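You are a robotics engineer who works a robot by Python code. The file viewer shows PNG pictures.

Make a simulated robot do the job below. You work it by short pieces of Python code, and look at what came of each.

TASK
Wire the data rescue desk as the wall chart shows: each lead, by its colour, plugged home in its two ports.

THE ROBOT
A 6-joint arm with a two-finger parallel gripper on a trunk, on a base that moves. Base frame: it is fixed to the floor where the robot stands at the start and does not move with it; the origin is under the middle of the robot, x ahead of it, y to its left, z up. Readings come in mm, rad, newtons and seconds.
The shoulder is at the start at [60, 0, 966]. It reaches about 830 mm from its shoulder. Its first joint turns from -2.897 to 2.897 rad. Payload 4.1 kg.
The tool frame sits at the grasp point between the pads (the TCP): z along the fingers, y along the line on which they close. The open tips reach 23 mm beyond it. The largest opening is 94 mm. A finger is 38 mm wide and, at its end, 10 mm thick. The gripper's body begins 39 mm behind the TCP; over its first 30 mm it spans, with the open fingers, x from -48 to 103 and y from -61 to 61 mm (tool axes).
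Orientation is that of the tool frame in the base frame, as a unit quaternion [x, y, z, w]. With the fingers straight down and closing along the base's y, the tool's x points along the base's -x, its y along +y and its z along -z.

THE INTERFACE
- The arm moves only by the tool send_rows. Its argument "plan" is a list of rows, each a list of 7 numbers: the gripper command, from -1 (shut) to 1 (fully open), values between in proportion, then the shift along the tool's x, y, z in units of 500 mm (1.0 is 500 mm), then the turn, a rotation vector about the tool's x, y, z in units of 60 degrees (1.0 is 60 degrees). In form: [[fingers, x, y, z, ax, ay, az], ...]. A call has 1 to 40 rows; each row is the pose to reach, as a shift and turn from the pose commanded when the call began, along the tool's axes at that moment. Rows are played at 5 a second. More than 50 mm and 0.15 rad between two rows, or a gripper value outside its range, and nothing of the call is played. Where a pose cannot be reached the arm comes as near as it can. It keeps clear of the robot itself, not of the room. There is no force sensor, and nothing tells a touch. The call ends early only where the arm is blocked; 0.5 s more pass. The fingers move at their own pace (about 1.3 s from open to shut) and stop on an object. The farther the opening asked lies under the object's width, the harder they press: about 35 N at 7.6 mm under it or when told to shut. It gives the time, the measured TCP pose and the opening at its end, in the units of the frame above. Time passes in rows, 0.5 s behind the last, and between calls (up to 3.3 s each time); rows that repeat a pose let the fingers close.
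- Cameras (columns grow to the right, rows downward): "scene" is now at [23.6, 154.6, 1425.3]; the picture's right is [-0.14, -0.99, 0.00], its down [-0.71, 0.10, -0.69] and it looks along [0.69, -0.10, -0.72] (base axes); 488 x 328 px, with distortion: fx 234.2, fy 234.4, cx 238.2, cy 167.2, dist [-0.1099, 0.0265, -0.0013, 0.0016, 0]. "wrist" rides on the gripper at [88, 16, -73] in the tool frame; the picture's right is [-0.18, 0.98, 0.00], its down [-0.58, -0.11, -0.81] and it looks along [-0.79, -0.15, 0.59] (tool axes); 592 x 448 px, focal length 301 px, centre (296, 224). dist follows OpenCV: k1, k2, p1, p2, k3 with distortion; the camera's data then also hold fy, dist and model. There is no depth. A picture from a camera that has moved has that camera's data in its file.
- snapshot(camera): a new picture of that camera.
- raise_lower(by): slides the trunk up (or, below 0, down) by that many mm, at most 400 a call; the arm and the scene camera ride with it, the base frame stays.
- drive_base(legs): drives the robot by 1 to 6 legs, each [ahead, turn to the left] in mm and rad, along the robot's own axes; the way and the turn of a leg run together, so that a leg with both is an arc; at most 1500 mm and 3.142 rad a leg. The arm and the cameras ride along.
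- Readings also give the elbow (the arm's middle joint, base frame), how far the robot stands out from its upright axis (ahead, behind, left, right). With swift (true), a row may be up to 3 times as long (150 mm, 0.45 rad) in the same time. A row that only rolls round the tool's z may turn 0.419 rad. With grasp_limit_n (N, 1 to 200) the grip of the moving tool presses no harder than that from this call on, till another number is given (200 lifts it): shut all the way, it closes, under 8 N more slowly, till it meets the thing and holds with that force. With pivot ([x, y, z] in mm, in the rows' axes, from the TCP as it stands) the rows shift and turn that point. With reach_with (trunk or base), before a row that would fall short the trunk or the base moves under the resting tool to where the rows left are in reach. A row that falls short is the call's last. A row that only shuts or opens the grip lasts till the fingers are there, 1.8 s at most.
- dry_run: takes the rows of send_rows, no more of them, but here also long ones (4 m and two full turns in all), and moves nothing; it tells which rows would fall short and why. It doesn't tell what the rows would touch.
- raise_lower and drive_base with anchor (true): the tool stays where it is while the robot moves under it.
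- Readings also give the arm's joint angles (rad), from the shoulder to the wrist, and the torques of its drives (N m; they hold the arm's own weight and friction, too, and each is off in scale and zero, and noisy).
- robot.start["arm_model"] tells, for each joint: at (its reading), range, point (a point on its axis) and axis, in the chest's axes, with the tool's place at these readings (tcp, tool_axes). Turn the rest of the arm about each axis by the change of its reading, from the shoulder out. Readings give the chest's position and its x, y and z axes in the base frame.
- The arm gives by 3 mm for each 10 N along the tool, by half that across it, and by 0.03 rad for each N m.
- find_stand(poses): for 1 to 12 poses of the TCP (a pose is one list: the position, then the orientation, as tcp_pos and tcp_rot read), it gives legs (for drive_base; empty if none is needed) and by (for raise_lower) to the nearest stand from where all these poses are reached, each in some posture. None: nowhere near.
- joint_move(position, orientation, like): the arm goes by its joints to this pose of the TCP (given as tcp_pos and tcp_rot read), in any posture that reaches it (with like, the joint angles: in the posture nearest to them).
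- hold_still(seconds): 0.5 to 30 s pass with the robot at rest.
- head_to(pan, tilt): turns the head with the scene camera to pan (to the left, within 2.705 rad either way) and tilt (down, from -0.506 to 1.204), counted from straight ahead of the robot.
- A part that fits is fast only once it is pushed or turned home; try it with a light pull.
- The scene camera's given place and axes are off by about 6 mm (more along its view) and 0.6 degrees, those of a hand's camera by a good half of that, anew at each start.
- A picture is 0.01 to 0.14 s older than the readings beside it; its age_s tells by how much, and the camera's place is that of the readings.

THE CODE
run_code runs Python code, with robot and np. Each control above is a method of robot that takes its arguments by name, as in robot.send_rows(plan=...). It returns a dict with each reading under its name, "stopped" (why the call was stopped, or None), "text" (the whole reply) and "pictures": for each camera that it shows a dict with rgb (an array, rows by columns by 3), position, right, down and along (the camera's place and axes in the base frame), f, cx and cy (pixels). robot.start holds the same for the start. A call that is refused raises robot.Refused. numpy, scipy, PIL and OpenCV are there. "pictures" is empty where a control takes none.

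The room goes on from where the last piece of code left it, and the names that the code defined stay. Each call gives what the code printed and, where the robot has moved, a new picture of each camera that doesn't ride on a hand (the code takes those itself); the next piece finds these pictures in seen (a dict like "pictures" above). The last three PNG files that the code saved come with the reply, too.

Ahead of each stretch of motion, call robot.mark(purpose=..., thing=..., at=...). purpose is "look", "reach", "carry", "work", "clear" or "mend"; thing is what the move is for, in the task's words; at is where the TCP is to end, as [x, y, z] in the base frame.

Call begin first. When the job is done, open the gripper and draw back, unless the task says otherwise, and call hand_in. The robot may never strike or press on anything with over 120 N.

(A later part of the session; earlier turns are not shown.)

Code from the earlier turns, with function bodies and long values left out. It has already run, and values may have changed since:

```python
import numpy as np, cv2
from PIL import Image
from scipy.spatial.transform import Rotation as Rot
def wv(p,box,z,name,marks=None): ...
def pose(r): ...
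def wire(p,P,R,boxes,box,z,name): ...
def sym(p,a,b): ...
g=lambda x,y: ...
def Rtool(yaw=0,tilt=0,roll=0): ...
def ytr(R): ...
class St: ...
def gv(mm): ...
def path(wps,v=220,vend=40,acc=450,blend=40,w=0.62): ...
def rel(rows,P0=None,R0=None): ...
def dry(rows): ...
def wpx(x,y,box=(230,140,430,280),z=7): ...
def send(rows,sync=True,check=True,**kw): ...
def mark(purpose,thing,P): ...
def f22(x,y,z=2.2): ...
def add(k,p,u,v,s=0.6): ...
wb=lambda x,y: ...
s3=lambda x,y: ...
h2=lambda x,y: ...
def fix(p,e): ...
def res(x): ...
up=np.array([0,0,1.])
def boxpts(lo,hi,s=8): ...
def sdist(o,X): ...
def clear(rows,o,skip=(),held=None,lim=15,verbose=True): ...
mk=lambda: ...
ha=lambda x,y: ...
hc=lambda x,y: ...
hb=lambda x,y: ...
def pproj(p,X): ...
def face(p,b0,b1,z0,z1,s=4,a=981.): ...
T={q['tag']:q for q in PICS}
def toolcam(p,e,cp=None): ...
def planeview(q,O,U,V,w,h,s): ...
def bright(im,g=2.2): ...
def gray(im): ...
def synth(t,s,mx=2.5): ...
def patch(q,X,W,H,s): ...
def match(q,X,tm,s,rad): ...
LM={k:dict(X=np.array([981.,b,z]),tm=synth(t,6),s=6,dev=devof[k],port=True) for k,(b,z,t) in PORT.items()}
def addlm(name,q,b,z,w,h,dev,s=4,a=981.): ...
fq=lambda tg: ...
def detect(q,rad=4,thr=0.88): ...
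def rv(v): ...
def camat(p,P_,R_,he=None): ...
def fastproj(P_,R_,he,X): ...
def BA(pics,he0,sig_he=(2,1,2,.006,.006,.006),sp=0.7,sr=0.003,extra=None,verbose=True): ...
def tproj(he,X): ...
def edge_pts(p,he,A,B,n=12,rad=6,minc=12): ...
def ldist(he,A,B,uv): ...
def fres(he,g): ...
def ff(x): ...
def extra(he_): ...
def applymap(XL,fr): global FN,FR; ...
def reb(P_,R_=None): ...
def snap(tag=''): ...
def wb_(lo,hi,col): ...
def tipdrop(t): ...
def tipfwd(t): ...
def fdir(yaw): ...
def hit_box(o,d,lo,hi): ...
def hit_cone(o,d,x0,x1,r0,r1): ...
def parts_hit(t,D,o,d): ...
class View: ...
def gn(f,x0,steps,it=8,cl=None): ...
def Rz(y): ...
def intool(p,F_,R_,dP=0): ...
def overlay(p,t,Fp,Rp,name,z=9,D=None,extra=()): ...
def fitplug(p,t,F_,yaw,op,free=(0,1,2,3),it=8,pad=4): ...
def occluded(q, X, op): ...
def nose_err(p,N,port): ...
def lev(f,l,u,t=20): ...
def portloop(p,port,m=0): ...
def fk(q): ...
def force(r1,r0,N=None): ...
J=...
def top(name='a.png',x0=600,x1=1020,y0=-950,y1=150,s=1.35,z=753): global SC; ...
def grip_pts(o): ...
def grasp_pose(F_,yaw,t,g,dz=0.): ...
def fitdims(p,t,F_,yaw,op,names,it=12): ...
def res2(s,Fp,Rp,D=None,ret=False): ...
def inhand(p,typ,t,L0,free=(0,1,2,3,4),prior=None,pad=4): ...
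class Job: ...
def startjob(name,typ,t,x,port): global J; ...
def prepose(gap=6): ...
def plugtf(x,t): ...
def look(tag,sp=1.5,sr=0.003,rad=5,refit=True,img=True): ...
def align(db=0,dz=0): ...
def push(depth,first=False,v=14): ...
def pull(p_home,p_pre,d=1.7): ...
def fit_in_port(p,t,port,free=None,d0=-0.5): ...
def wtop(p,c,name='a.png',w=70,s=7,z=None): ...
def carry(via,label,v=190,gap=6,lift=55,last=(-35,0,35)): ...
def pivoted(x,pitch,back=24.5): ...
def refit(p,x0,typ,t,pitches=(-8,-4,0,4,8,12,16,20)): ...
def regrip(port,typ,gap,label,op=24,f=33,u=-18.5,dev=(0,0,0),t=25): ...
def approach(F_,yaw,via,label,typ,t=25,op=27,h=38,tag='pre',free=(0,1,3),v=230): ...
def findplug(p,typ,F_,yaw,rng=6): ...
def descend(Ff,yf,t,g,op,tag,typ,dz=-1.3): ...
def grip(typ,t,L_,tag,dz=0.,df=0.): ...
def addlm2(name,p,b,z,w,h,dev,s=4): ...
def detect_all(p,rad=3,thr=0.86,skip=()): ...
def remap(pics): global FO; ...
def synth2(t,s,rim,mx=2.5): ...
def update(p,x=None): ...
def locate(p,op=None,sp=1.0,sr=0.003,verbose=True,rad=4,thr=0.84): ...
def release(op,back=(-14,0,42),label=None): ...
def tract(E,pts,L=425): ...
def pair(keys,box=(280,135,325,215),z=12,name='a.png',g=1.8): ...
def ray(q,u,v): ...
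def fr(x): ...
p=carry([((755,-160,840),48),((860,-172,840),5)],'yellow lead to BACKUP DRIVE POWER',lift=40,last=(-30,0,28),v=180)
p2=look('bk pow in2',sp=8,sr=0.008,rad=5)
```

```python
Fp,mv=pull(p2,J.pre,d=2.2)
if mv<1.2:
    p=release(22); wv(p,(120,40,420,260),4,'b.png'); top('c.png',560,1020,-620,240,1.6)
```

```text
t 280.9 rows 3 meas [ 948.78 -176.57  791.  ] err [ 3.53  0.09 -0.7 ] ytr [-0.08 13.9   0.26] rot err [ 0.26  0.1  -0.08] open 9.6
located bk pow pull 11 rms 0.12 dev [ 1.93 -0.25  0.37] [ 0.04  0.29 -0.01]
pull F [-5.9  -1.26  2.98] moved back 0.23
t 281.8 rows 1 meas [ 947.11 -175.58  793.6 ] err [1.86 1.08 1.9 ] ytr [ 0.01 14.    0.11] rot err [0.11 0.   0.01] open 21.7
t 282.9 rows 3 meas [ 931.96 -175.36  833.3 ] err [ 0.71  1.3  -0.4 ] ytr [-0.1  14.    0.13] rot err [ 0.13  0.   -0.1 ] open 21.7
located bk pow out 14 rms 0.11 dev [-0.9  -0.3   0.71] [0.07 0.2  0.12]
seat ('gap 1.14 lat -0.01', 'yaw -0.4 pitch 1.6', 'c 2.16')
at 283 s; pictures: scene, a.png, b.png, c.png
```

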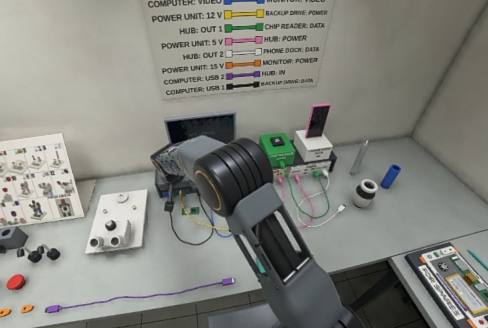

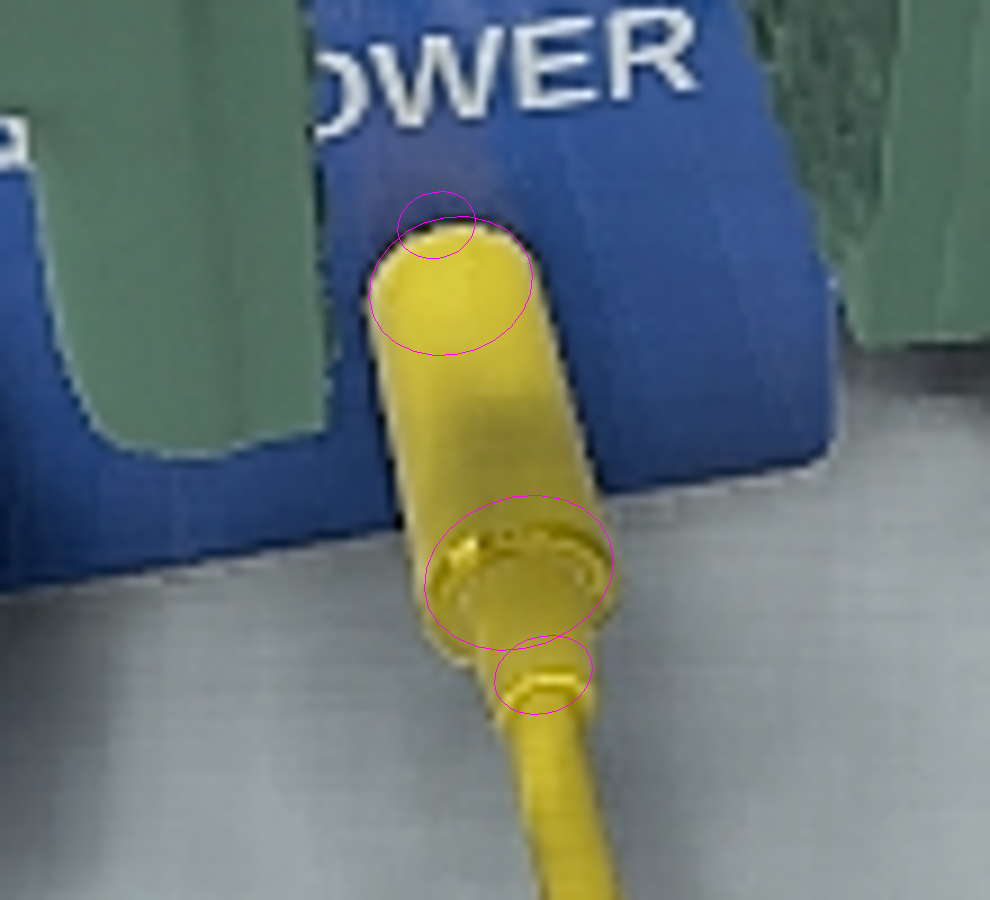

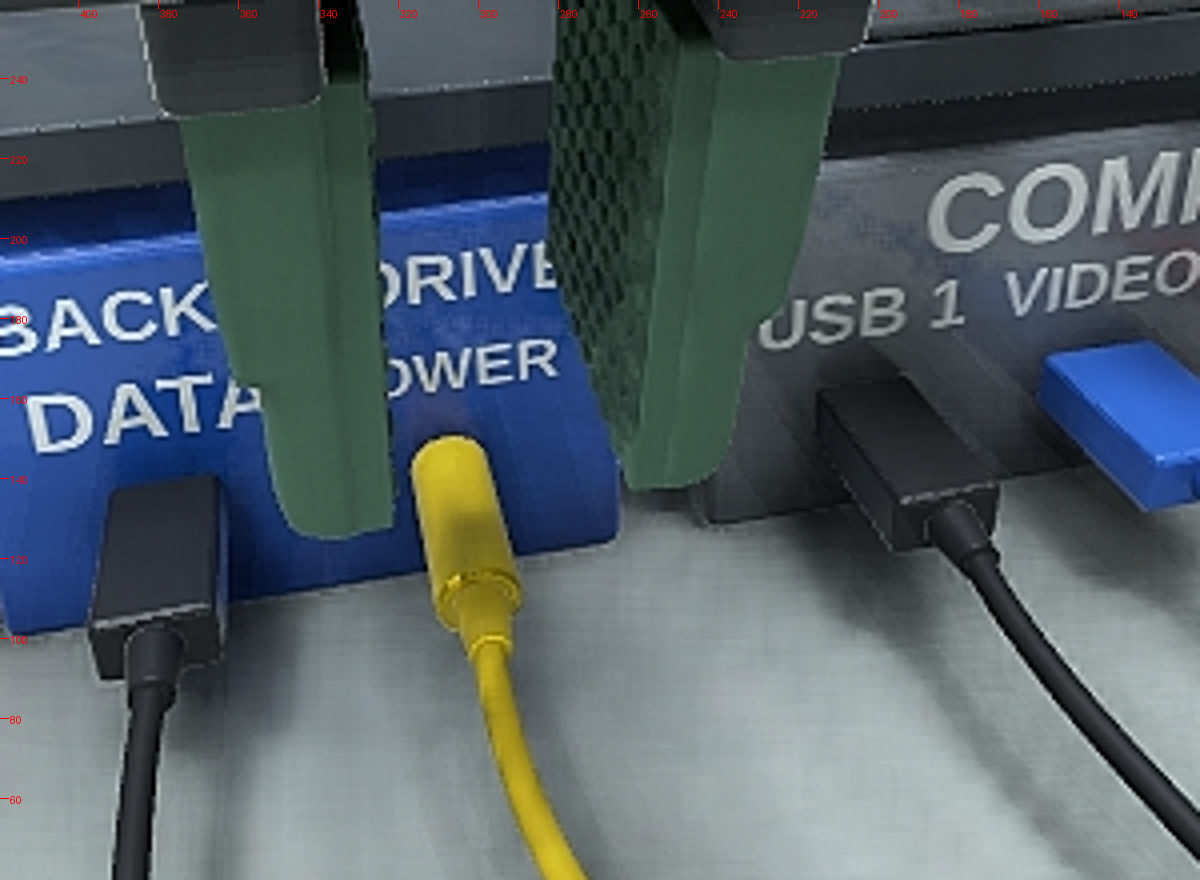

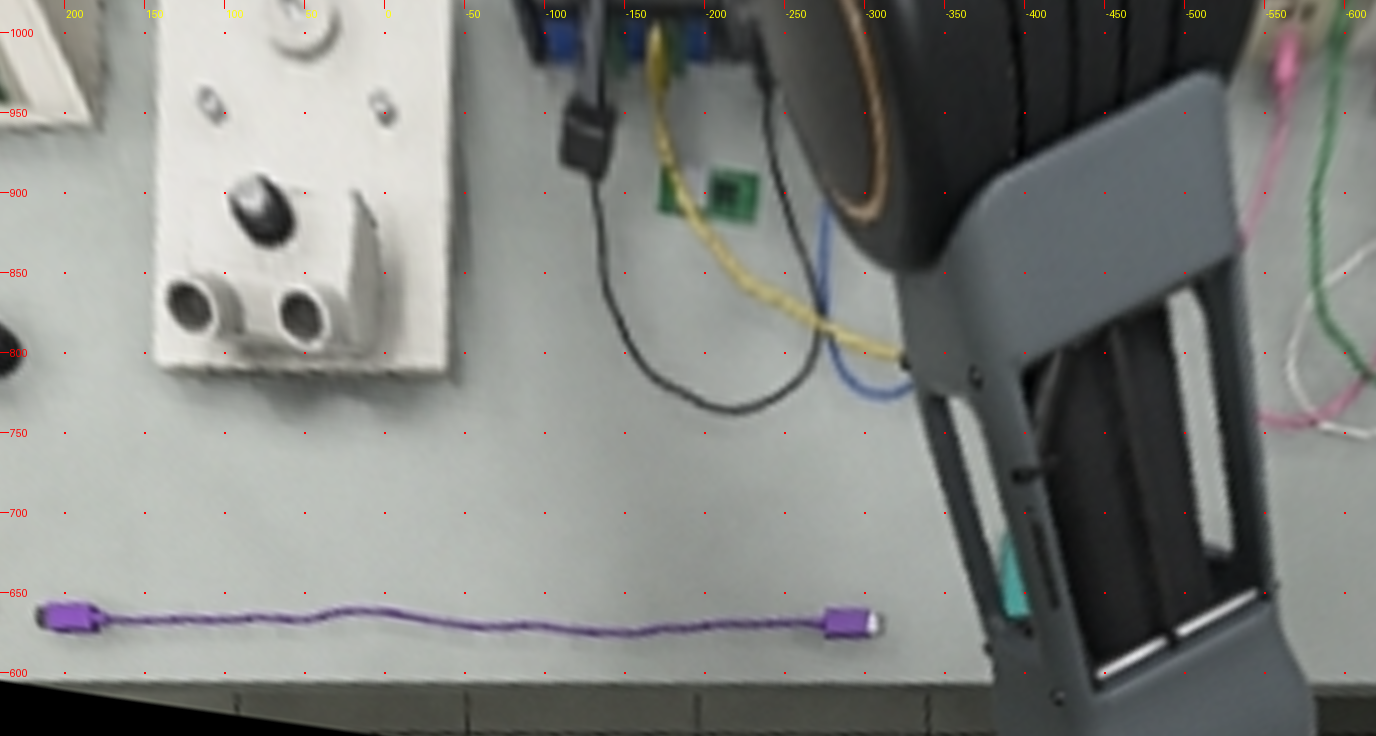

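```python
Fp_,yp,c=findplug(T['orangeR pre'],'u',(626,-303),-90)
tract((628,171),[(625,-268),(700,-440),(760,-640),(860,-672),(940,-668)],L=425)
Pg,Rg=grasp_pose(Fp_,yp,25,3,0)
rows=path([(np.array([850,-160,880.]),Rtool(-15,25),0),(np.array([680,-215,850.]),Rtool(-78,25),0),(Pg+up*36,Rg,0),(Pg,Rg,0),(Pg+up*45,Rg,0)],blend=30)
print(len(rows),dry(rows))
rows2=path([(Pg+up*45,Rg,0),(np.array([700,-440,875.]),Rtool(-70,25),0),(np.array([760,-640,890.]),Rtool(-45,25),0),(np.array([860,-672,870.]),Rtool(-5,25),0)],blend=45)
print(len(rows2),dry(rows2))
```

```text
plug [ 627.35 -306.84  753.9 ] yaw -90.9 cost 1.06
(array([ 700., -440.]), array([641., -19.]), 98)
(array([ 760., -640.]), array([ 676., -223.]), 101)
(array([ 860., -672.]), array([ 695., -280.]), 113)
(array([ 940., -668.]), array([ 711., -310.]), 123)
18 every row is in reach
30 every row is in reach
at 283 s; pictures: scene, b.png
```

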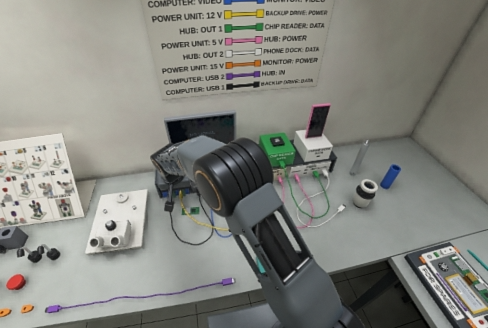

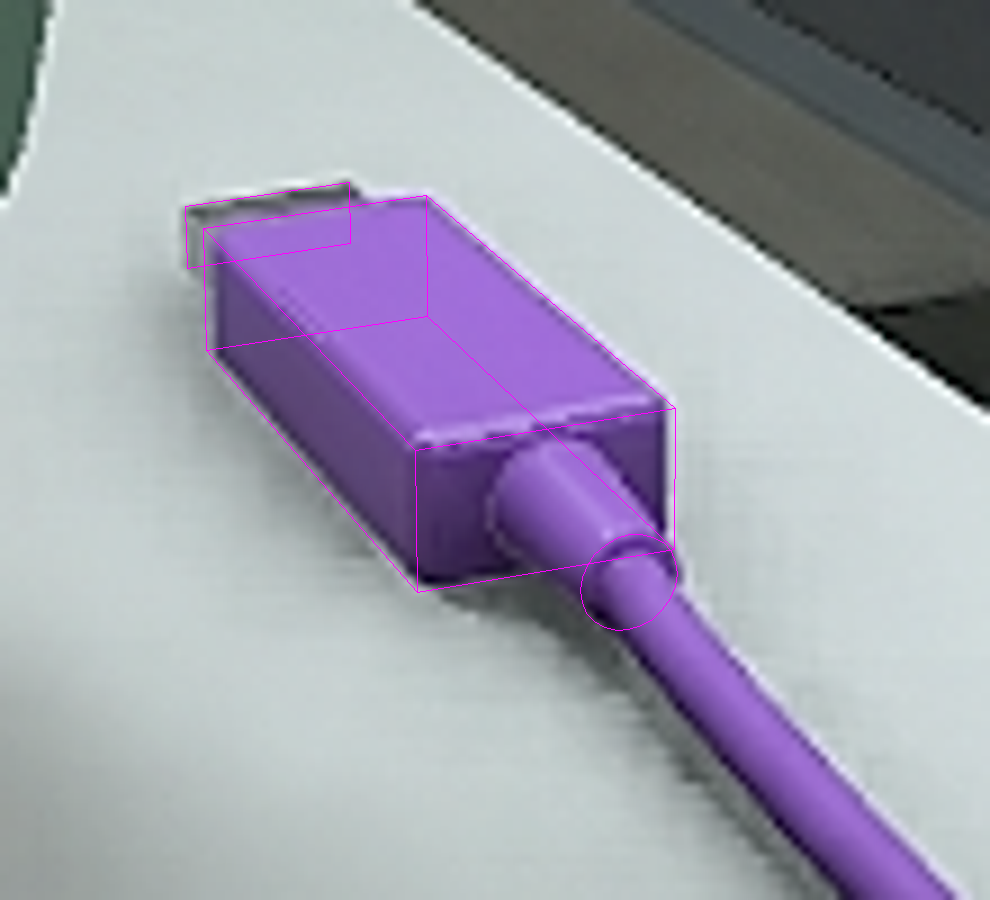

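```python
rows=path([(np.array([885,-165,838.]),Rtool(-48,25),gv(27))],vend=80)
c=clear(rows,27,lim=25)
mark('reach','purple lead',grasp_pose(Fp_,yp,25,3,0)[0]); send(rows)
p=snap('bk side'); locate(p); wv(p,(0,0,592,448),2,'a.png')
```

```text
near: {('fing', 'rack'): (21.7, 1)}
t 285.1 rows 9 meas [ 886.58 -163.73  838.9 ] err [1.58 1.27 0.9 ] ytr [-48.14  24.87   0.28] rot err [ 0.29 -0.12 -0.14] open 26.5
located bk side 10 rms 0.08 dev [0.31 2.02 0.73] [0.36 0.06 0.07]
at 285 s; pictures: scene, a.png
```

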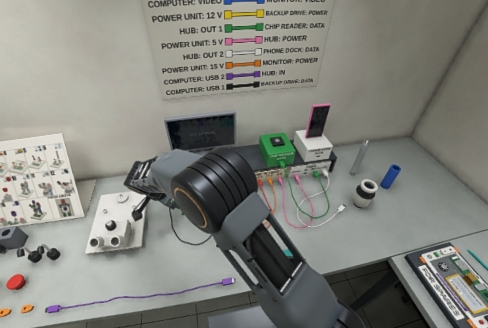

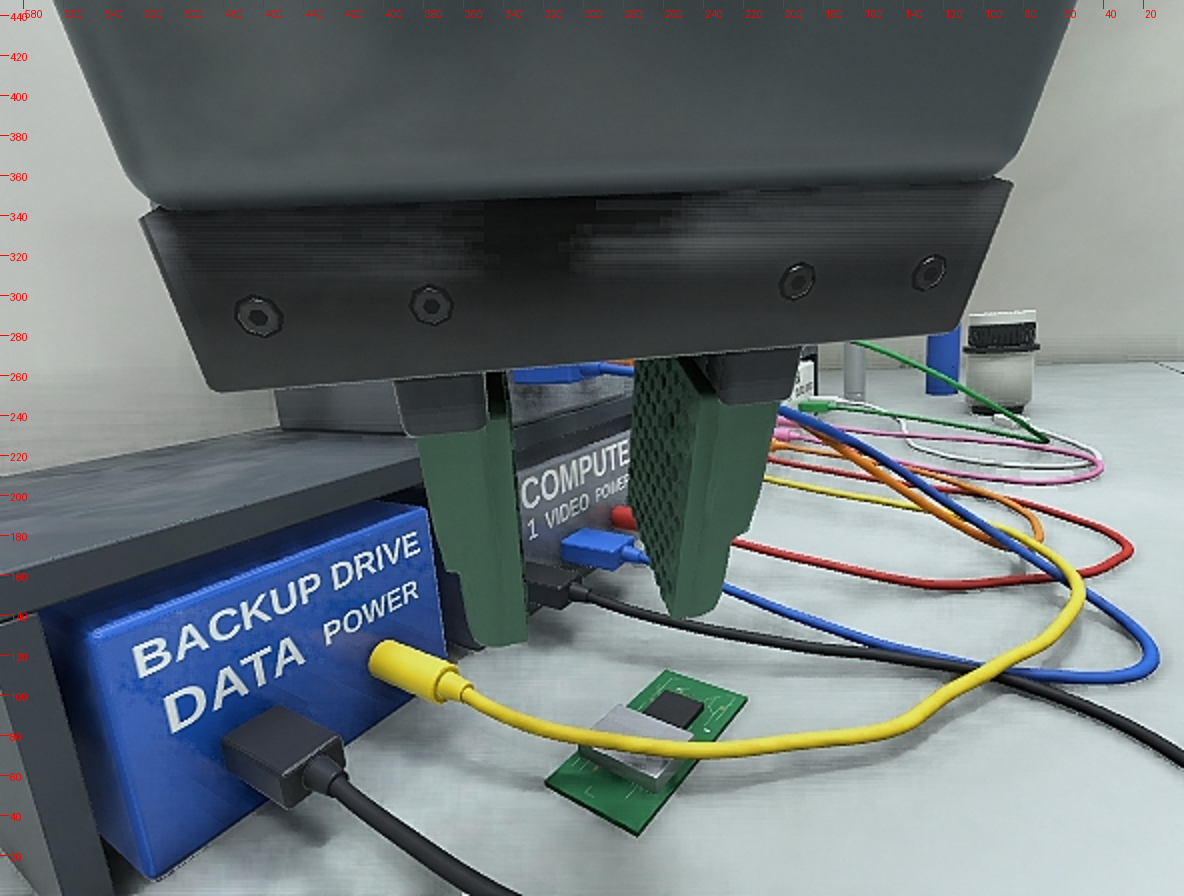

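```python
def mvfit(port,typ,tags,verbose=True,x0=(-0.3,0,-0.2,0,2.)):
    X=LM[port]['X']; ps=[T[k] for k in tags]
    tf=lambda p,x:(p['Rt'].T@(X+x[:3]-p['Pt']),p['Rt'].T@Rot.from_euler('ZY',[x[3],-x[4]],degrees=True).as_matrix())
    x=np.array(x0,float); Vs=[View(p,typ,*tf(p,x),p['r']['opening']) for p in ps]
    x,c=gn(lambda x:np.concatenate([np.ravel(V.res(*tf(p,x))) for V,p in zip(Vs,ps)])/8,x,[.25,.15,.15,.5,.5],it=12)
    if verbose: print(port,tags,'gap %.2f lat %.2f dz %.2f yaw %.1f pitch %.1f'%(-x[0],*x[1:]),'c %.2f'%(c/sum(V.m.sum() for V in Vs)))
    return x,[tf(p,x) for p in ps]
x,tfs=mvfit('bk pow','b',['bk pow out','bk side']); overlay(T['bk side'],'b',*tfs[1],'a.png')
mvfit('19V','b',['19V out','cpow pre','15V pre','15V out'])
mvfit('19V','b',['19V out','cpow pre'])
mvfit('15V','b',['15V out','12V pre'])
mvfit('5V','b',['5V out','19V pre'])
mvfit('hpow','b',['15V pre','OUT1 pre','OUT1 out'])
mvfit('cpow','b',['cpow out','bk pow pre','12V pre'])
mvfit('cvid','h',['cvid out','bk pow pre','bk side'])
mvfit('bk data','u',['bk data out','bk pow out','bk side'])
mvfit('USB1','u',['USB1 out','bk pow out','cpow pre'])
mvfit('OUT2','u',['OUT2 out2','OUT1 out'])
q=T['bk side']; overlay(q,'b',*intool(dict(q,Pc=q['Pt'],Rc=q['Rt']),LM['bk pow']['X'],np.eye(3)),'b.png')
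```

```text
bk pow ['bk pow out', 'bk side'] gap 1.24 lat -0.00 dz 0.30 yaw -0.4 pitch 3.2 c 2.37
19V ['19V out', 'cpow pre', '15V pre', '15V out'] gap 0.33 lat -0.01 dz 0.11 yaw -0.3 pitch 2.7 c 1.00
19V ['19V out', 'cpow pre'] gap 0.43 lat -0.07 dz 0.15 yaw -0.5 pitch 2.9 c 0.86
15V ['15V out', '12V pre'] gap 0.89 lat -0.11 dz 0.43 yaw -0.7 pitch 1.6 c 1.47
5V ['5V out', '19V pre'] gap 0.70 lat -0.14 dz 0.32 yaw -0.7 pitch 3.4 c 1.31
hpow ['15V pre', 'OUT1 pre', 'OUT1 out'] gap 0.80 lat 0.18 dz -0.00 yaw -0.2 pitch 4.8 c 1.15
cpow ['cpow out', 'bk pow pre', '12V pre'] gap 0.63 lat -0.07 dz 0.22 yaw -0.3 pitch 1.7 c 1.13
cvid ['cvid out', 'bk pow pre', 'bk side'] gap 0.40 lat -0.55 dz -0.02 yaw -0.8 pitch 1.8 c 1.21
bk data ['bk data out', 'bk pow out', 'bk side'] gap -0.33 lat 0.04 dz 0.38 yaw -0.3 pitch 2.9 c 1.73
USB1 ['USB1 out', 'bk pow out', 'cpow pre'] gap 0.15 lat -0.11 dz 0.62 yaw 0.2 pitch 4.0 c 0.58
OUT2 ['OUT2 out2', 'OUT1 out'] gap 1.07 lat 0.53 dz 0.97 yaw -0.2 pitch 2.9 c 0.73
at 285 s; pictures: a.png, b.png
```

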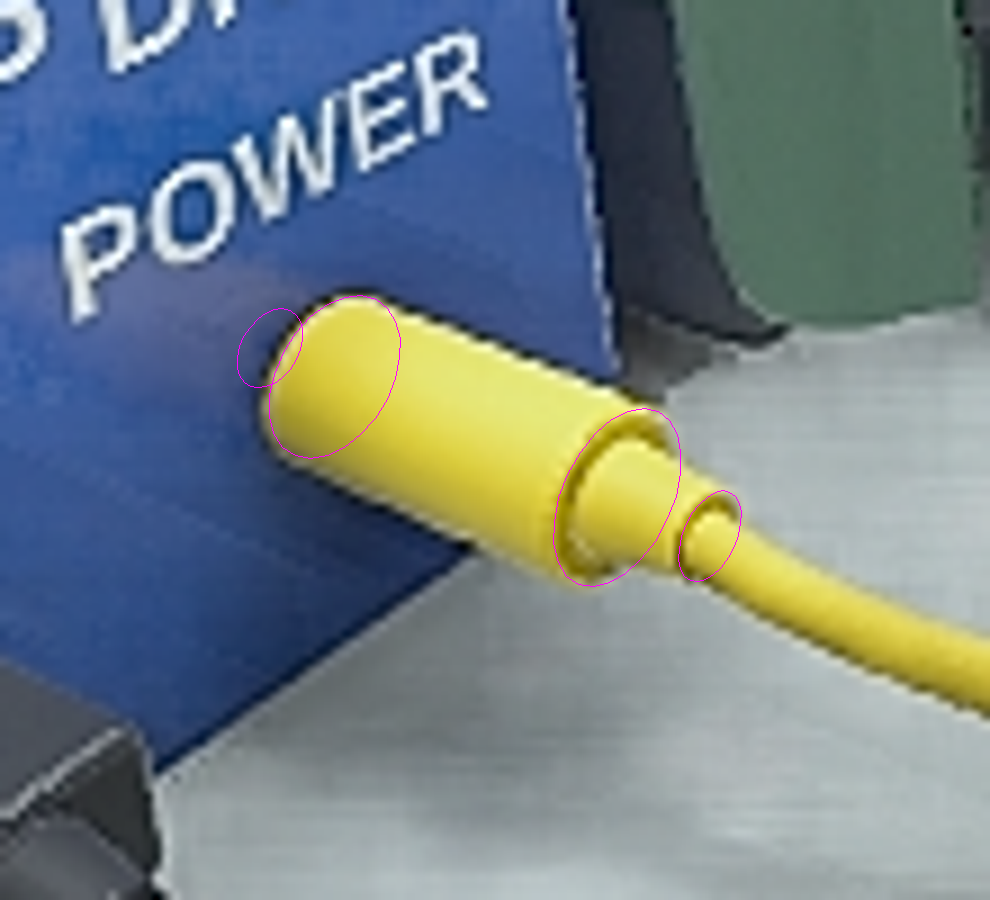

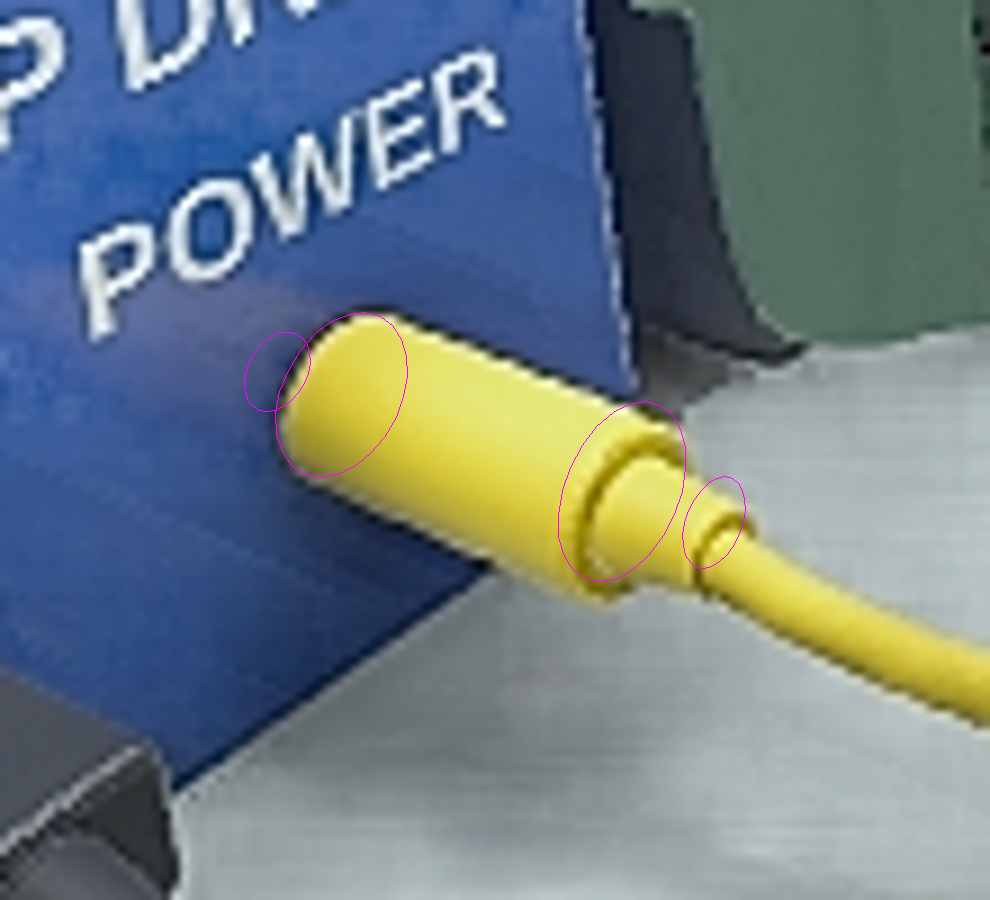

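```python
p=approach(Fp_[:2],yp,[((790,-185,860),-65),((670,-245,845),-86)],'purple lead',"u",t=25,op=27,h=36,tag='purpleR pre')
Ff,yf,c=findplug(p,'u',Fp_[:2],yp)
```

```text
near: {}
t 287.5 rows 10 meas [ 628.29 -277.78  815.7 ] err [0.51 0.67 1.48] ytr [-90.88  24.68  -0.2 ] rot err [ 0.32  0.19 -0.03] open 26.5
plug [ 625.66 -307.8   753.9 ] yaw -90.7 cost 0.59
at 288 s; pictures: scene, c.png, a.png, b.png
```

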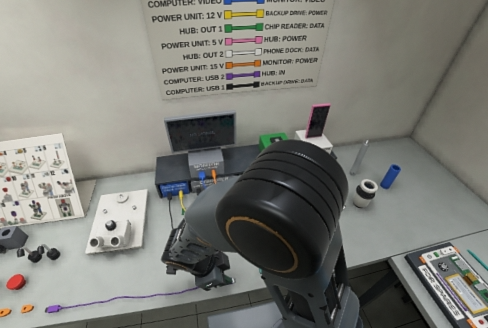

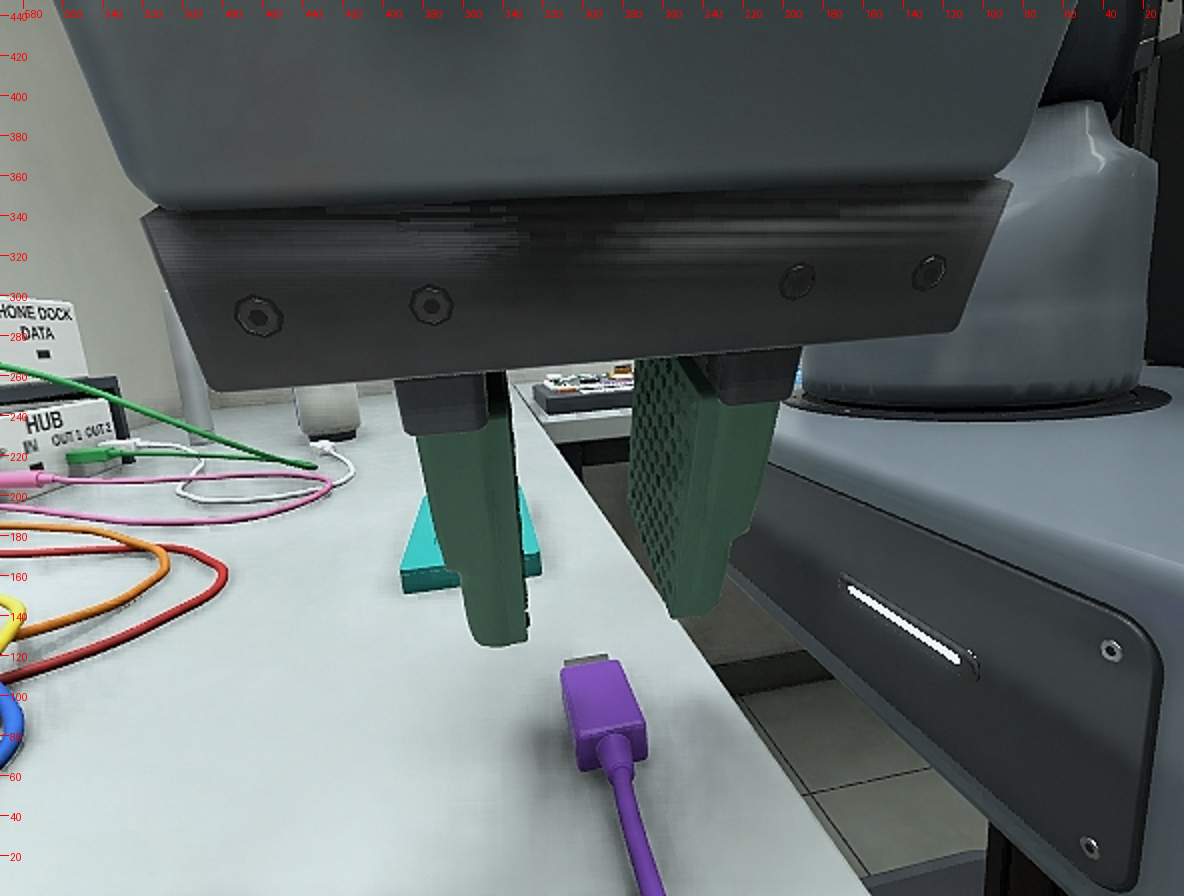

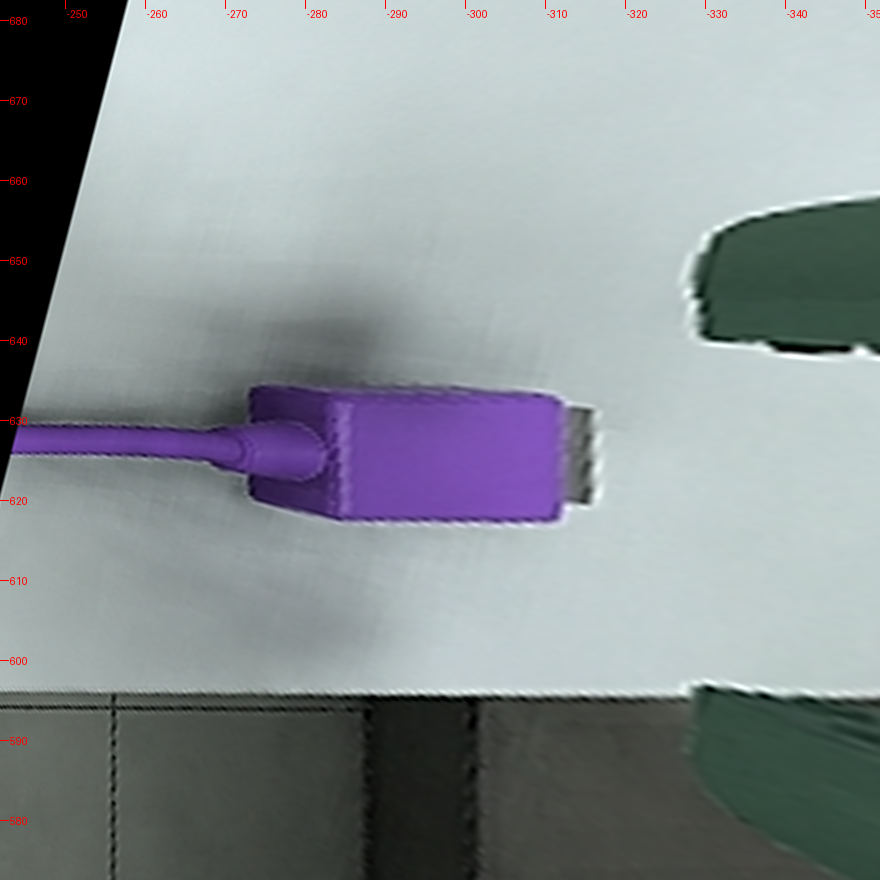

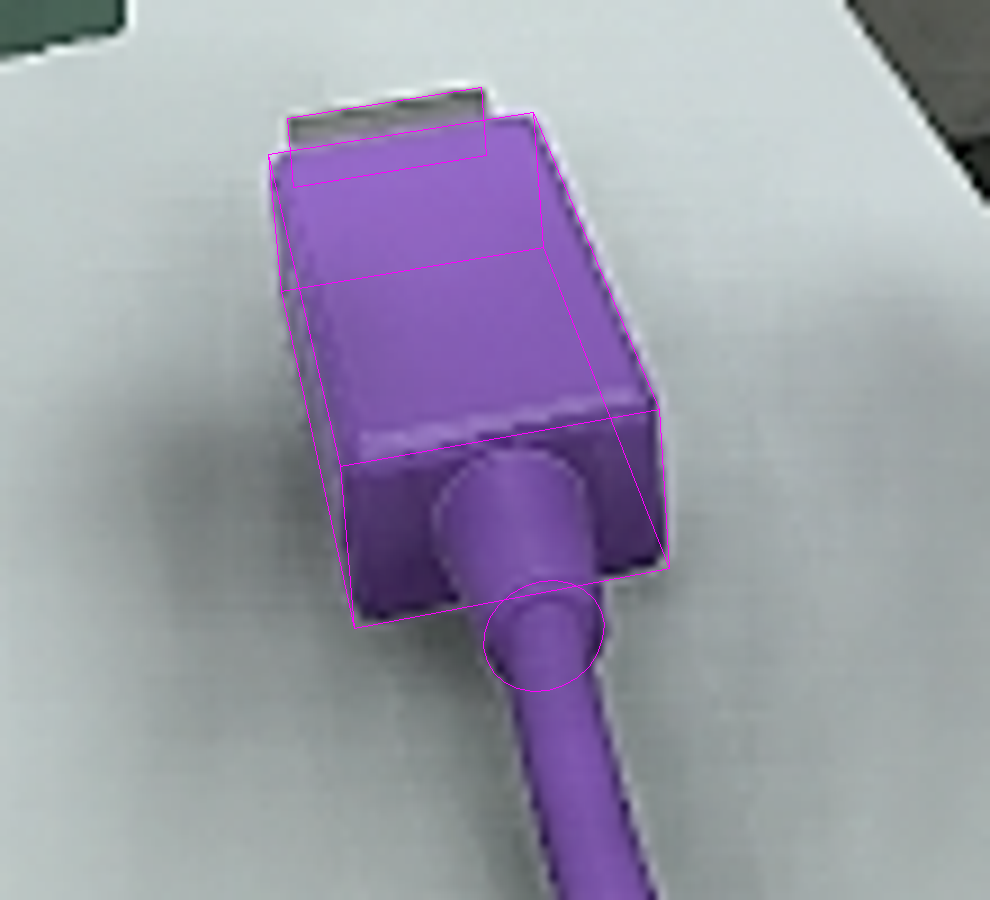

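```python
L_,dy=descend(Ff,yf,25,3.0,27,'purpleR at','u',dz=-0.9)
if 2.8<L_[0]-tipfwd(25)<5.2 and abs(L_[1])<2.5 and abs(dy)<2:
    Image.open('a.png').save('b.png'); x=grip('u',25,L_,'purpleR grip')
```

```text
t 288.6 rows 3 meas [ 626.93 -277.42  779.1 ] err [0.9  0.99 1.78] ytr [-90.87  25.03  -0.25] rot err [-0.02  0.25 -0.15] open 26.5
F [-0.04 -0.99 -2.26]
in hand by size [ 28.56  -0.35 -24.69] by touch [ 28.78  -0.37 -24.77] g 2.38 dyaw 0.03 cost 0.67
at 289 s; pictures: scene, a.png
```

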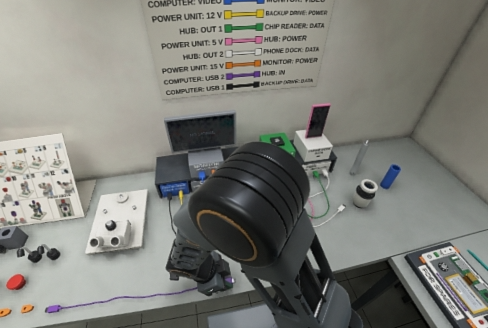

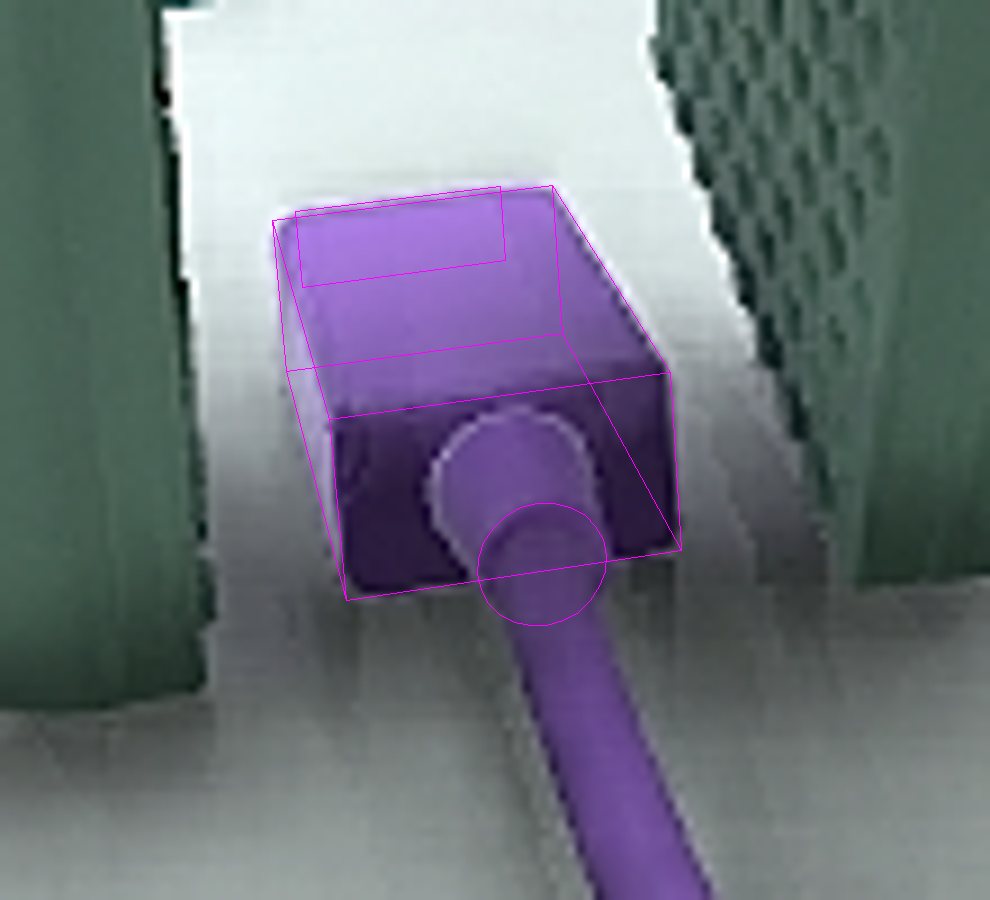

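```python
x=grip('u',25,L_,'purpleR grip',dz=0.0,df=-1.4)
```

```text
t 289.4 rows 1 meas [ 625.43 -275.95  778.8 ] err [-0.25  1.05  1.48] ytr [-90.87  25.03  -0.25] rot err [-0.02  0.25 -0.15] open 14.7
F [-0.4   0.34  1.07]
fit [ 31.42  -0.08 -24.77  -0.15   0.  ] c 0.89
at 289 s; pictures: scene, a.png
```

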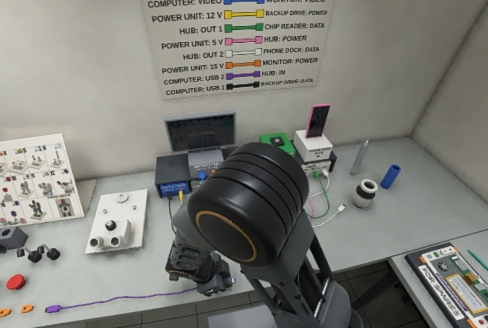

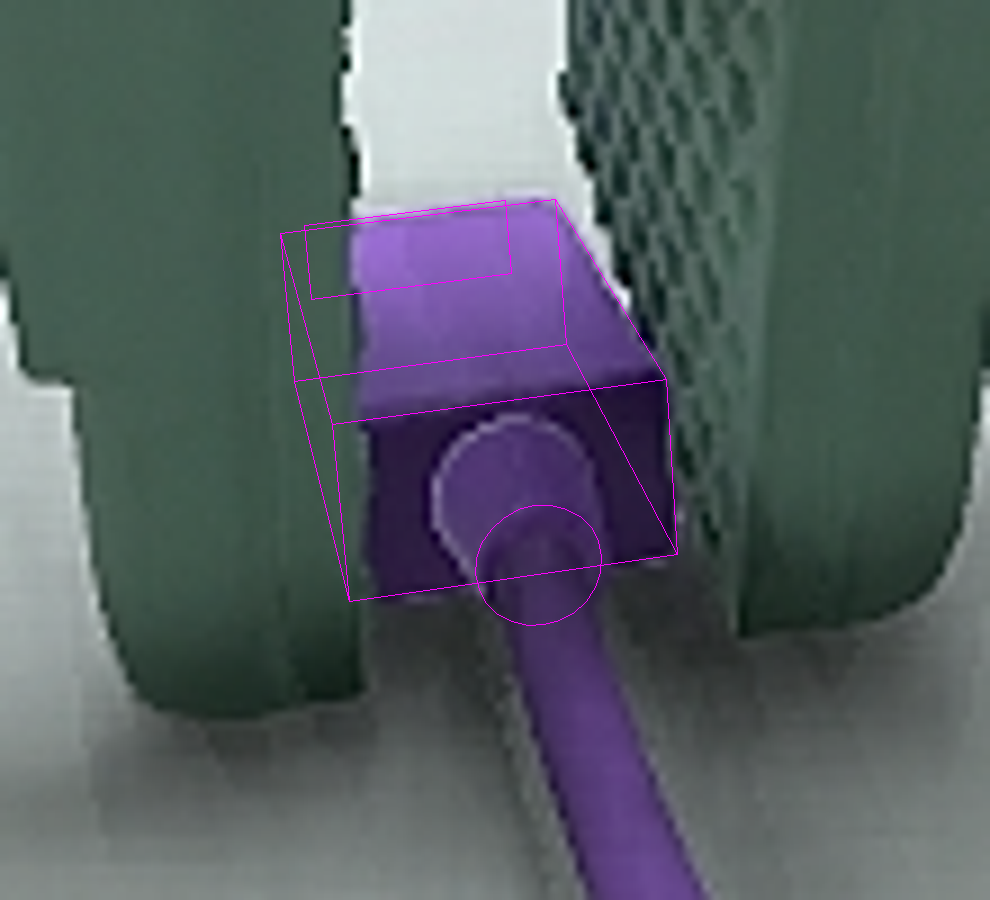

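```python
startjob('purple','u',25,[30.9,-0.05,-24.7,-0.1,0],'IN')
p=carry([((705,-440,875),-72),((765,-640,885),-45),((865,-672,868),-5)],'purple lead to HUB IN',lift=45,last=(-30,0,36),v=190)
top('c.png',560,1020,-920,-60,1.6)
```

```text
near: {('fing', 'table'): (3.9, 1)}
t 294.5 rows 23 meas [ 933.53 -667.31  794.9 ] err [0.07 0.52 0.37] ytr [-0.15 24.71  0.13] rot err [ 0.13  0.29 -0.15] open 14.7
located IN pre 5 rms 0.02 dev [-0.21  0.13  0.43] [ 0.09 -0.   -0.03]
in hand [ 30.9    0.04 -24.83  -0.09   0.01] c 0.49
nose-port [-5.91 -0.16 -0.37] +- [0.08 0.08 0.04] body gap 13.01 ytr [-0.03 25.    0.09]
at 294 s; pictures: scene, a.png, b.png, c.png
```

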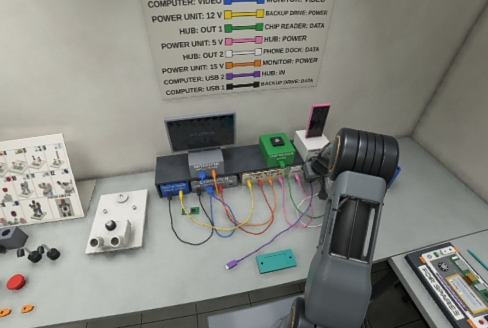

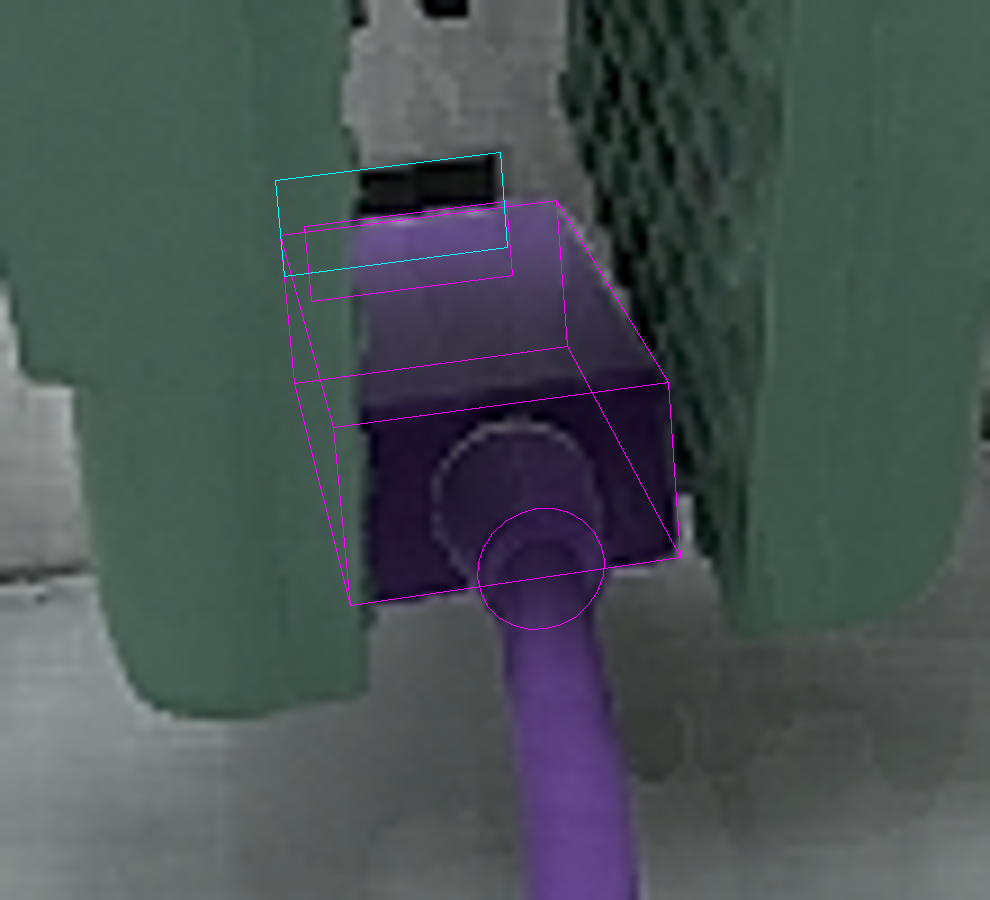

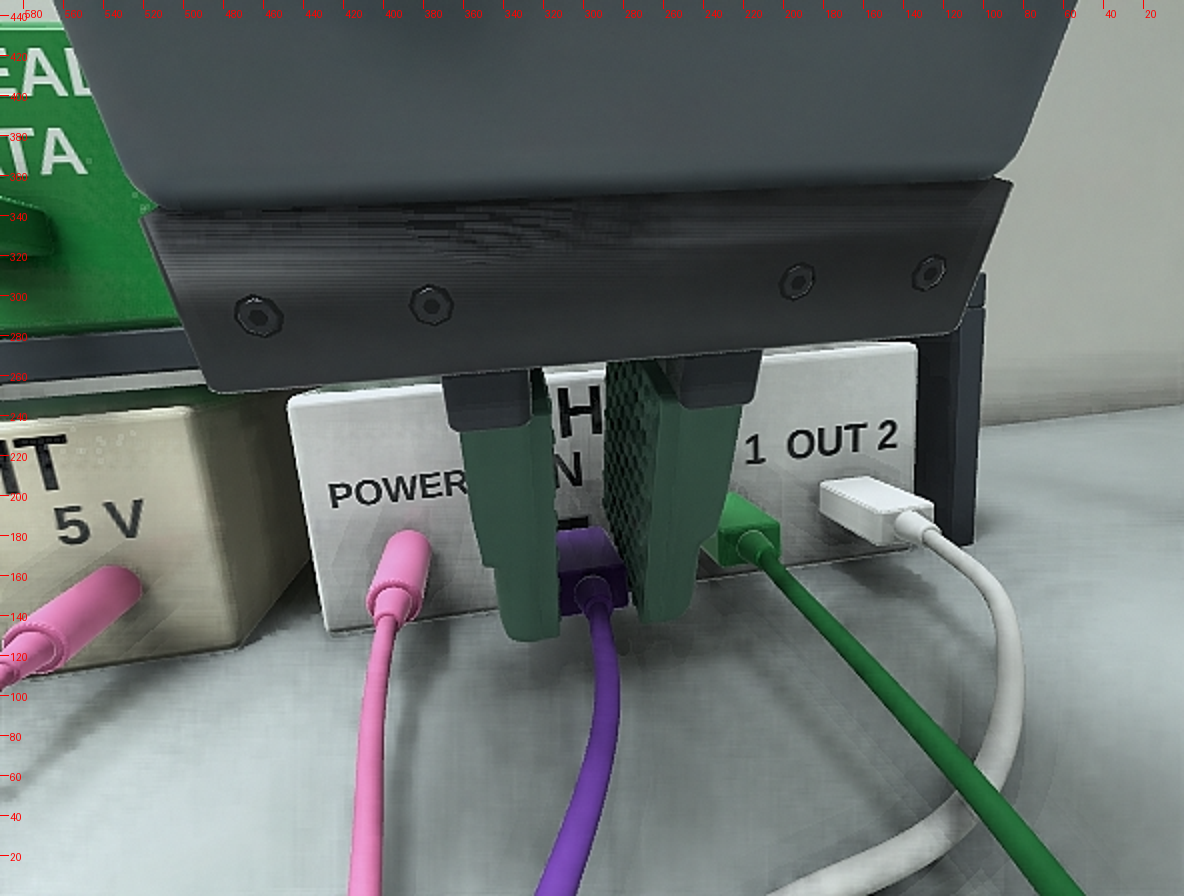

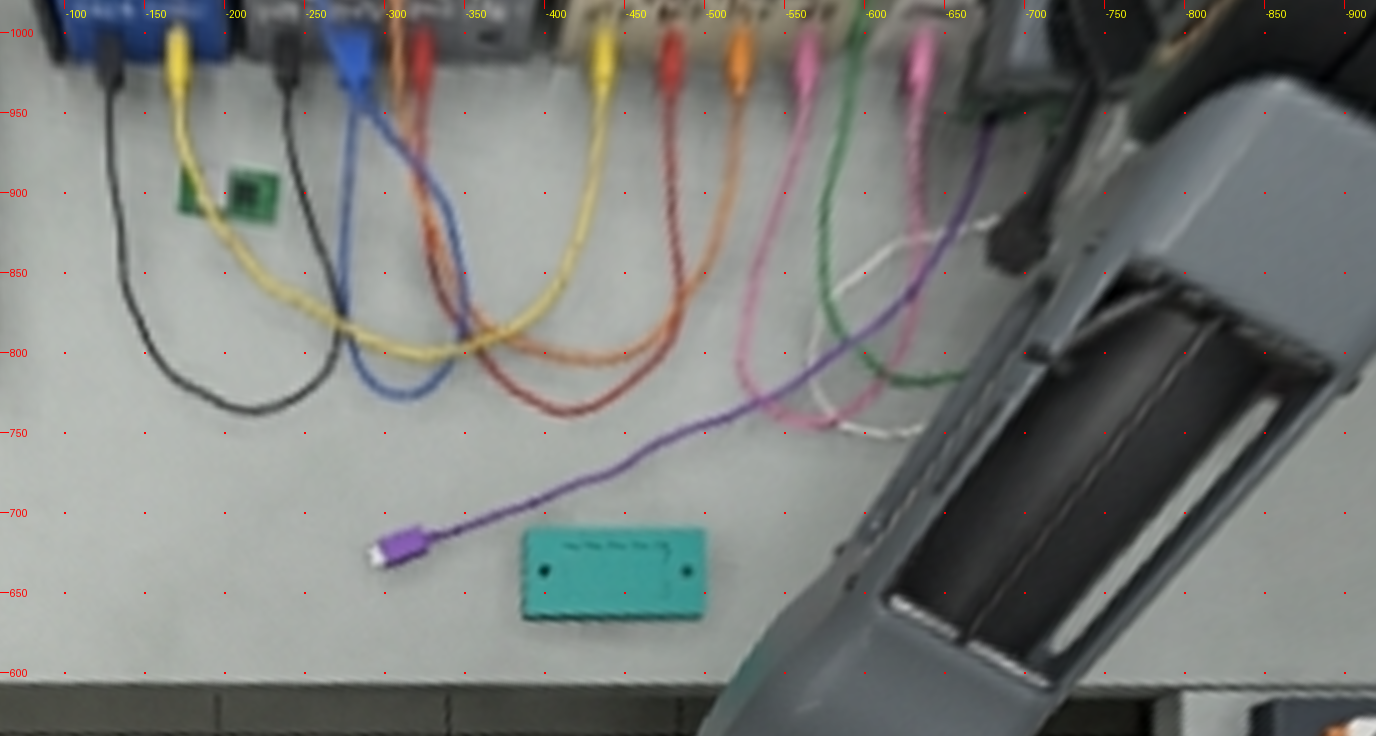

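```python
update(p,[30.9,0,-24.78,-0.1,0]); align(dz=-0.1); push(8,True); p1=look('IN in1',sp=4,sr=0.006,rad=5)
```

```text
nose-port [-5.91 -0.11 -0.45] [0.08 0.08 0.04]
t 296.0 rows 6 meas [ 942.44 -668.14  796.6 ] err [-4.92 -0.43  1.72] ytr [-0.12 24.16  0.34] rot err [ 0.34  0.84 -0.12] open 14.7
cmd depth 8 F [11.56 -2.01 -1.43]
located IN in1 6 rms 0.04 dev [-5.19  0.06  0.35] [ 0.33 -0.01  0.13]
in hand [ 30.9   -0.01 -24.64  -0.09   0.24] c 0.40
nose-port [ 3.01  0.13 -0.18] +- [0.12 0.05 0.04] body gap 4.09 ytr [ 0.13 25.01  0.33]
at 296 s; pictures: scene, b.png, a.png
```

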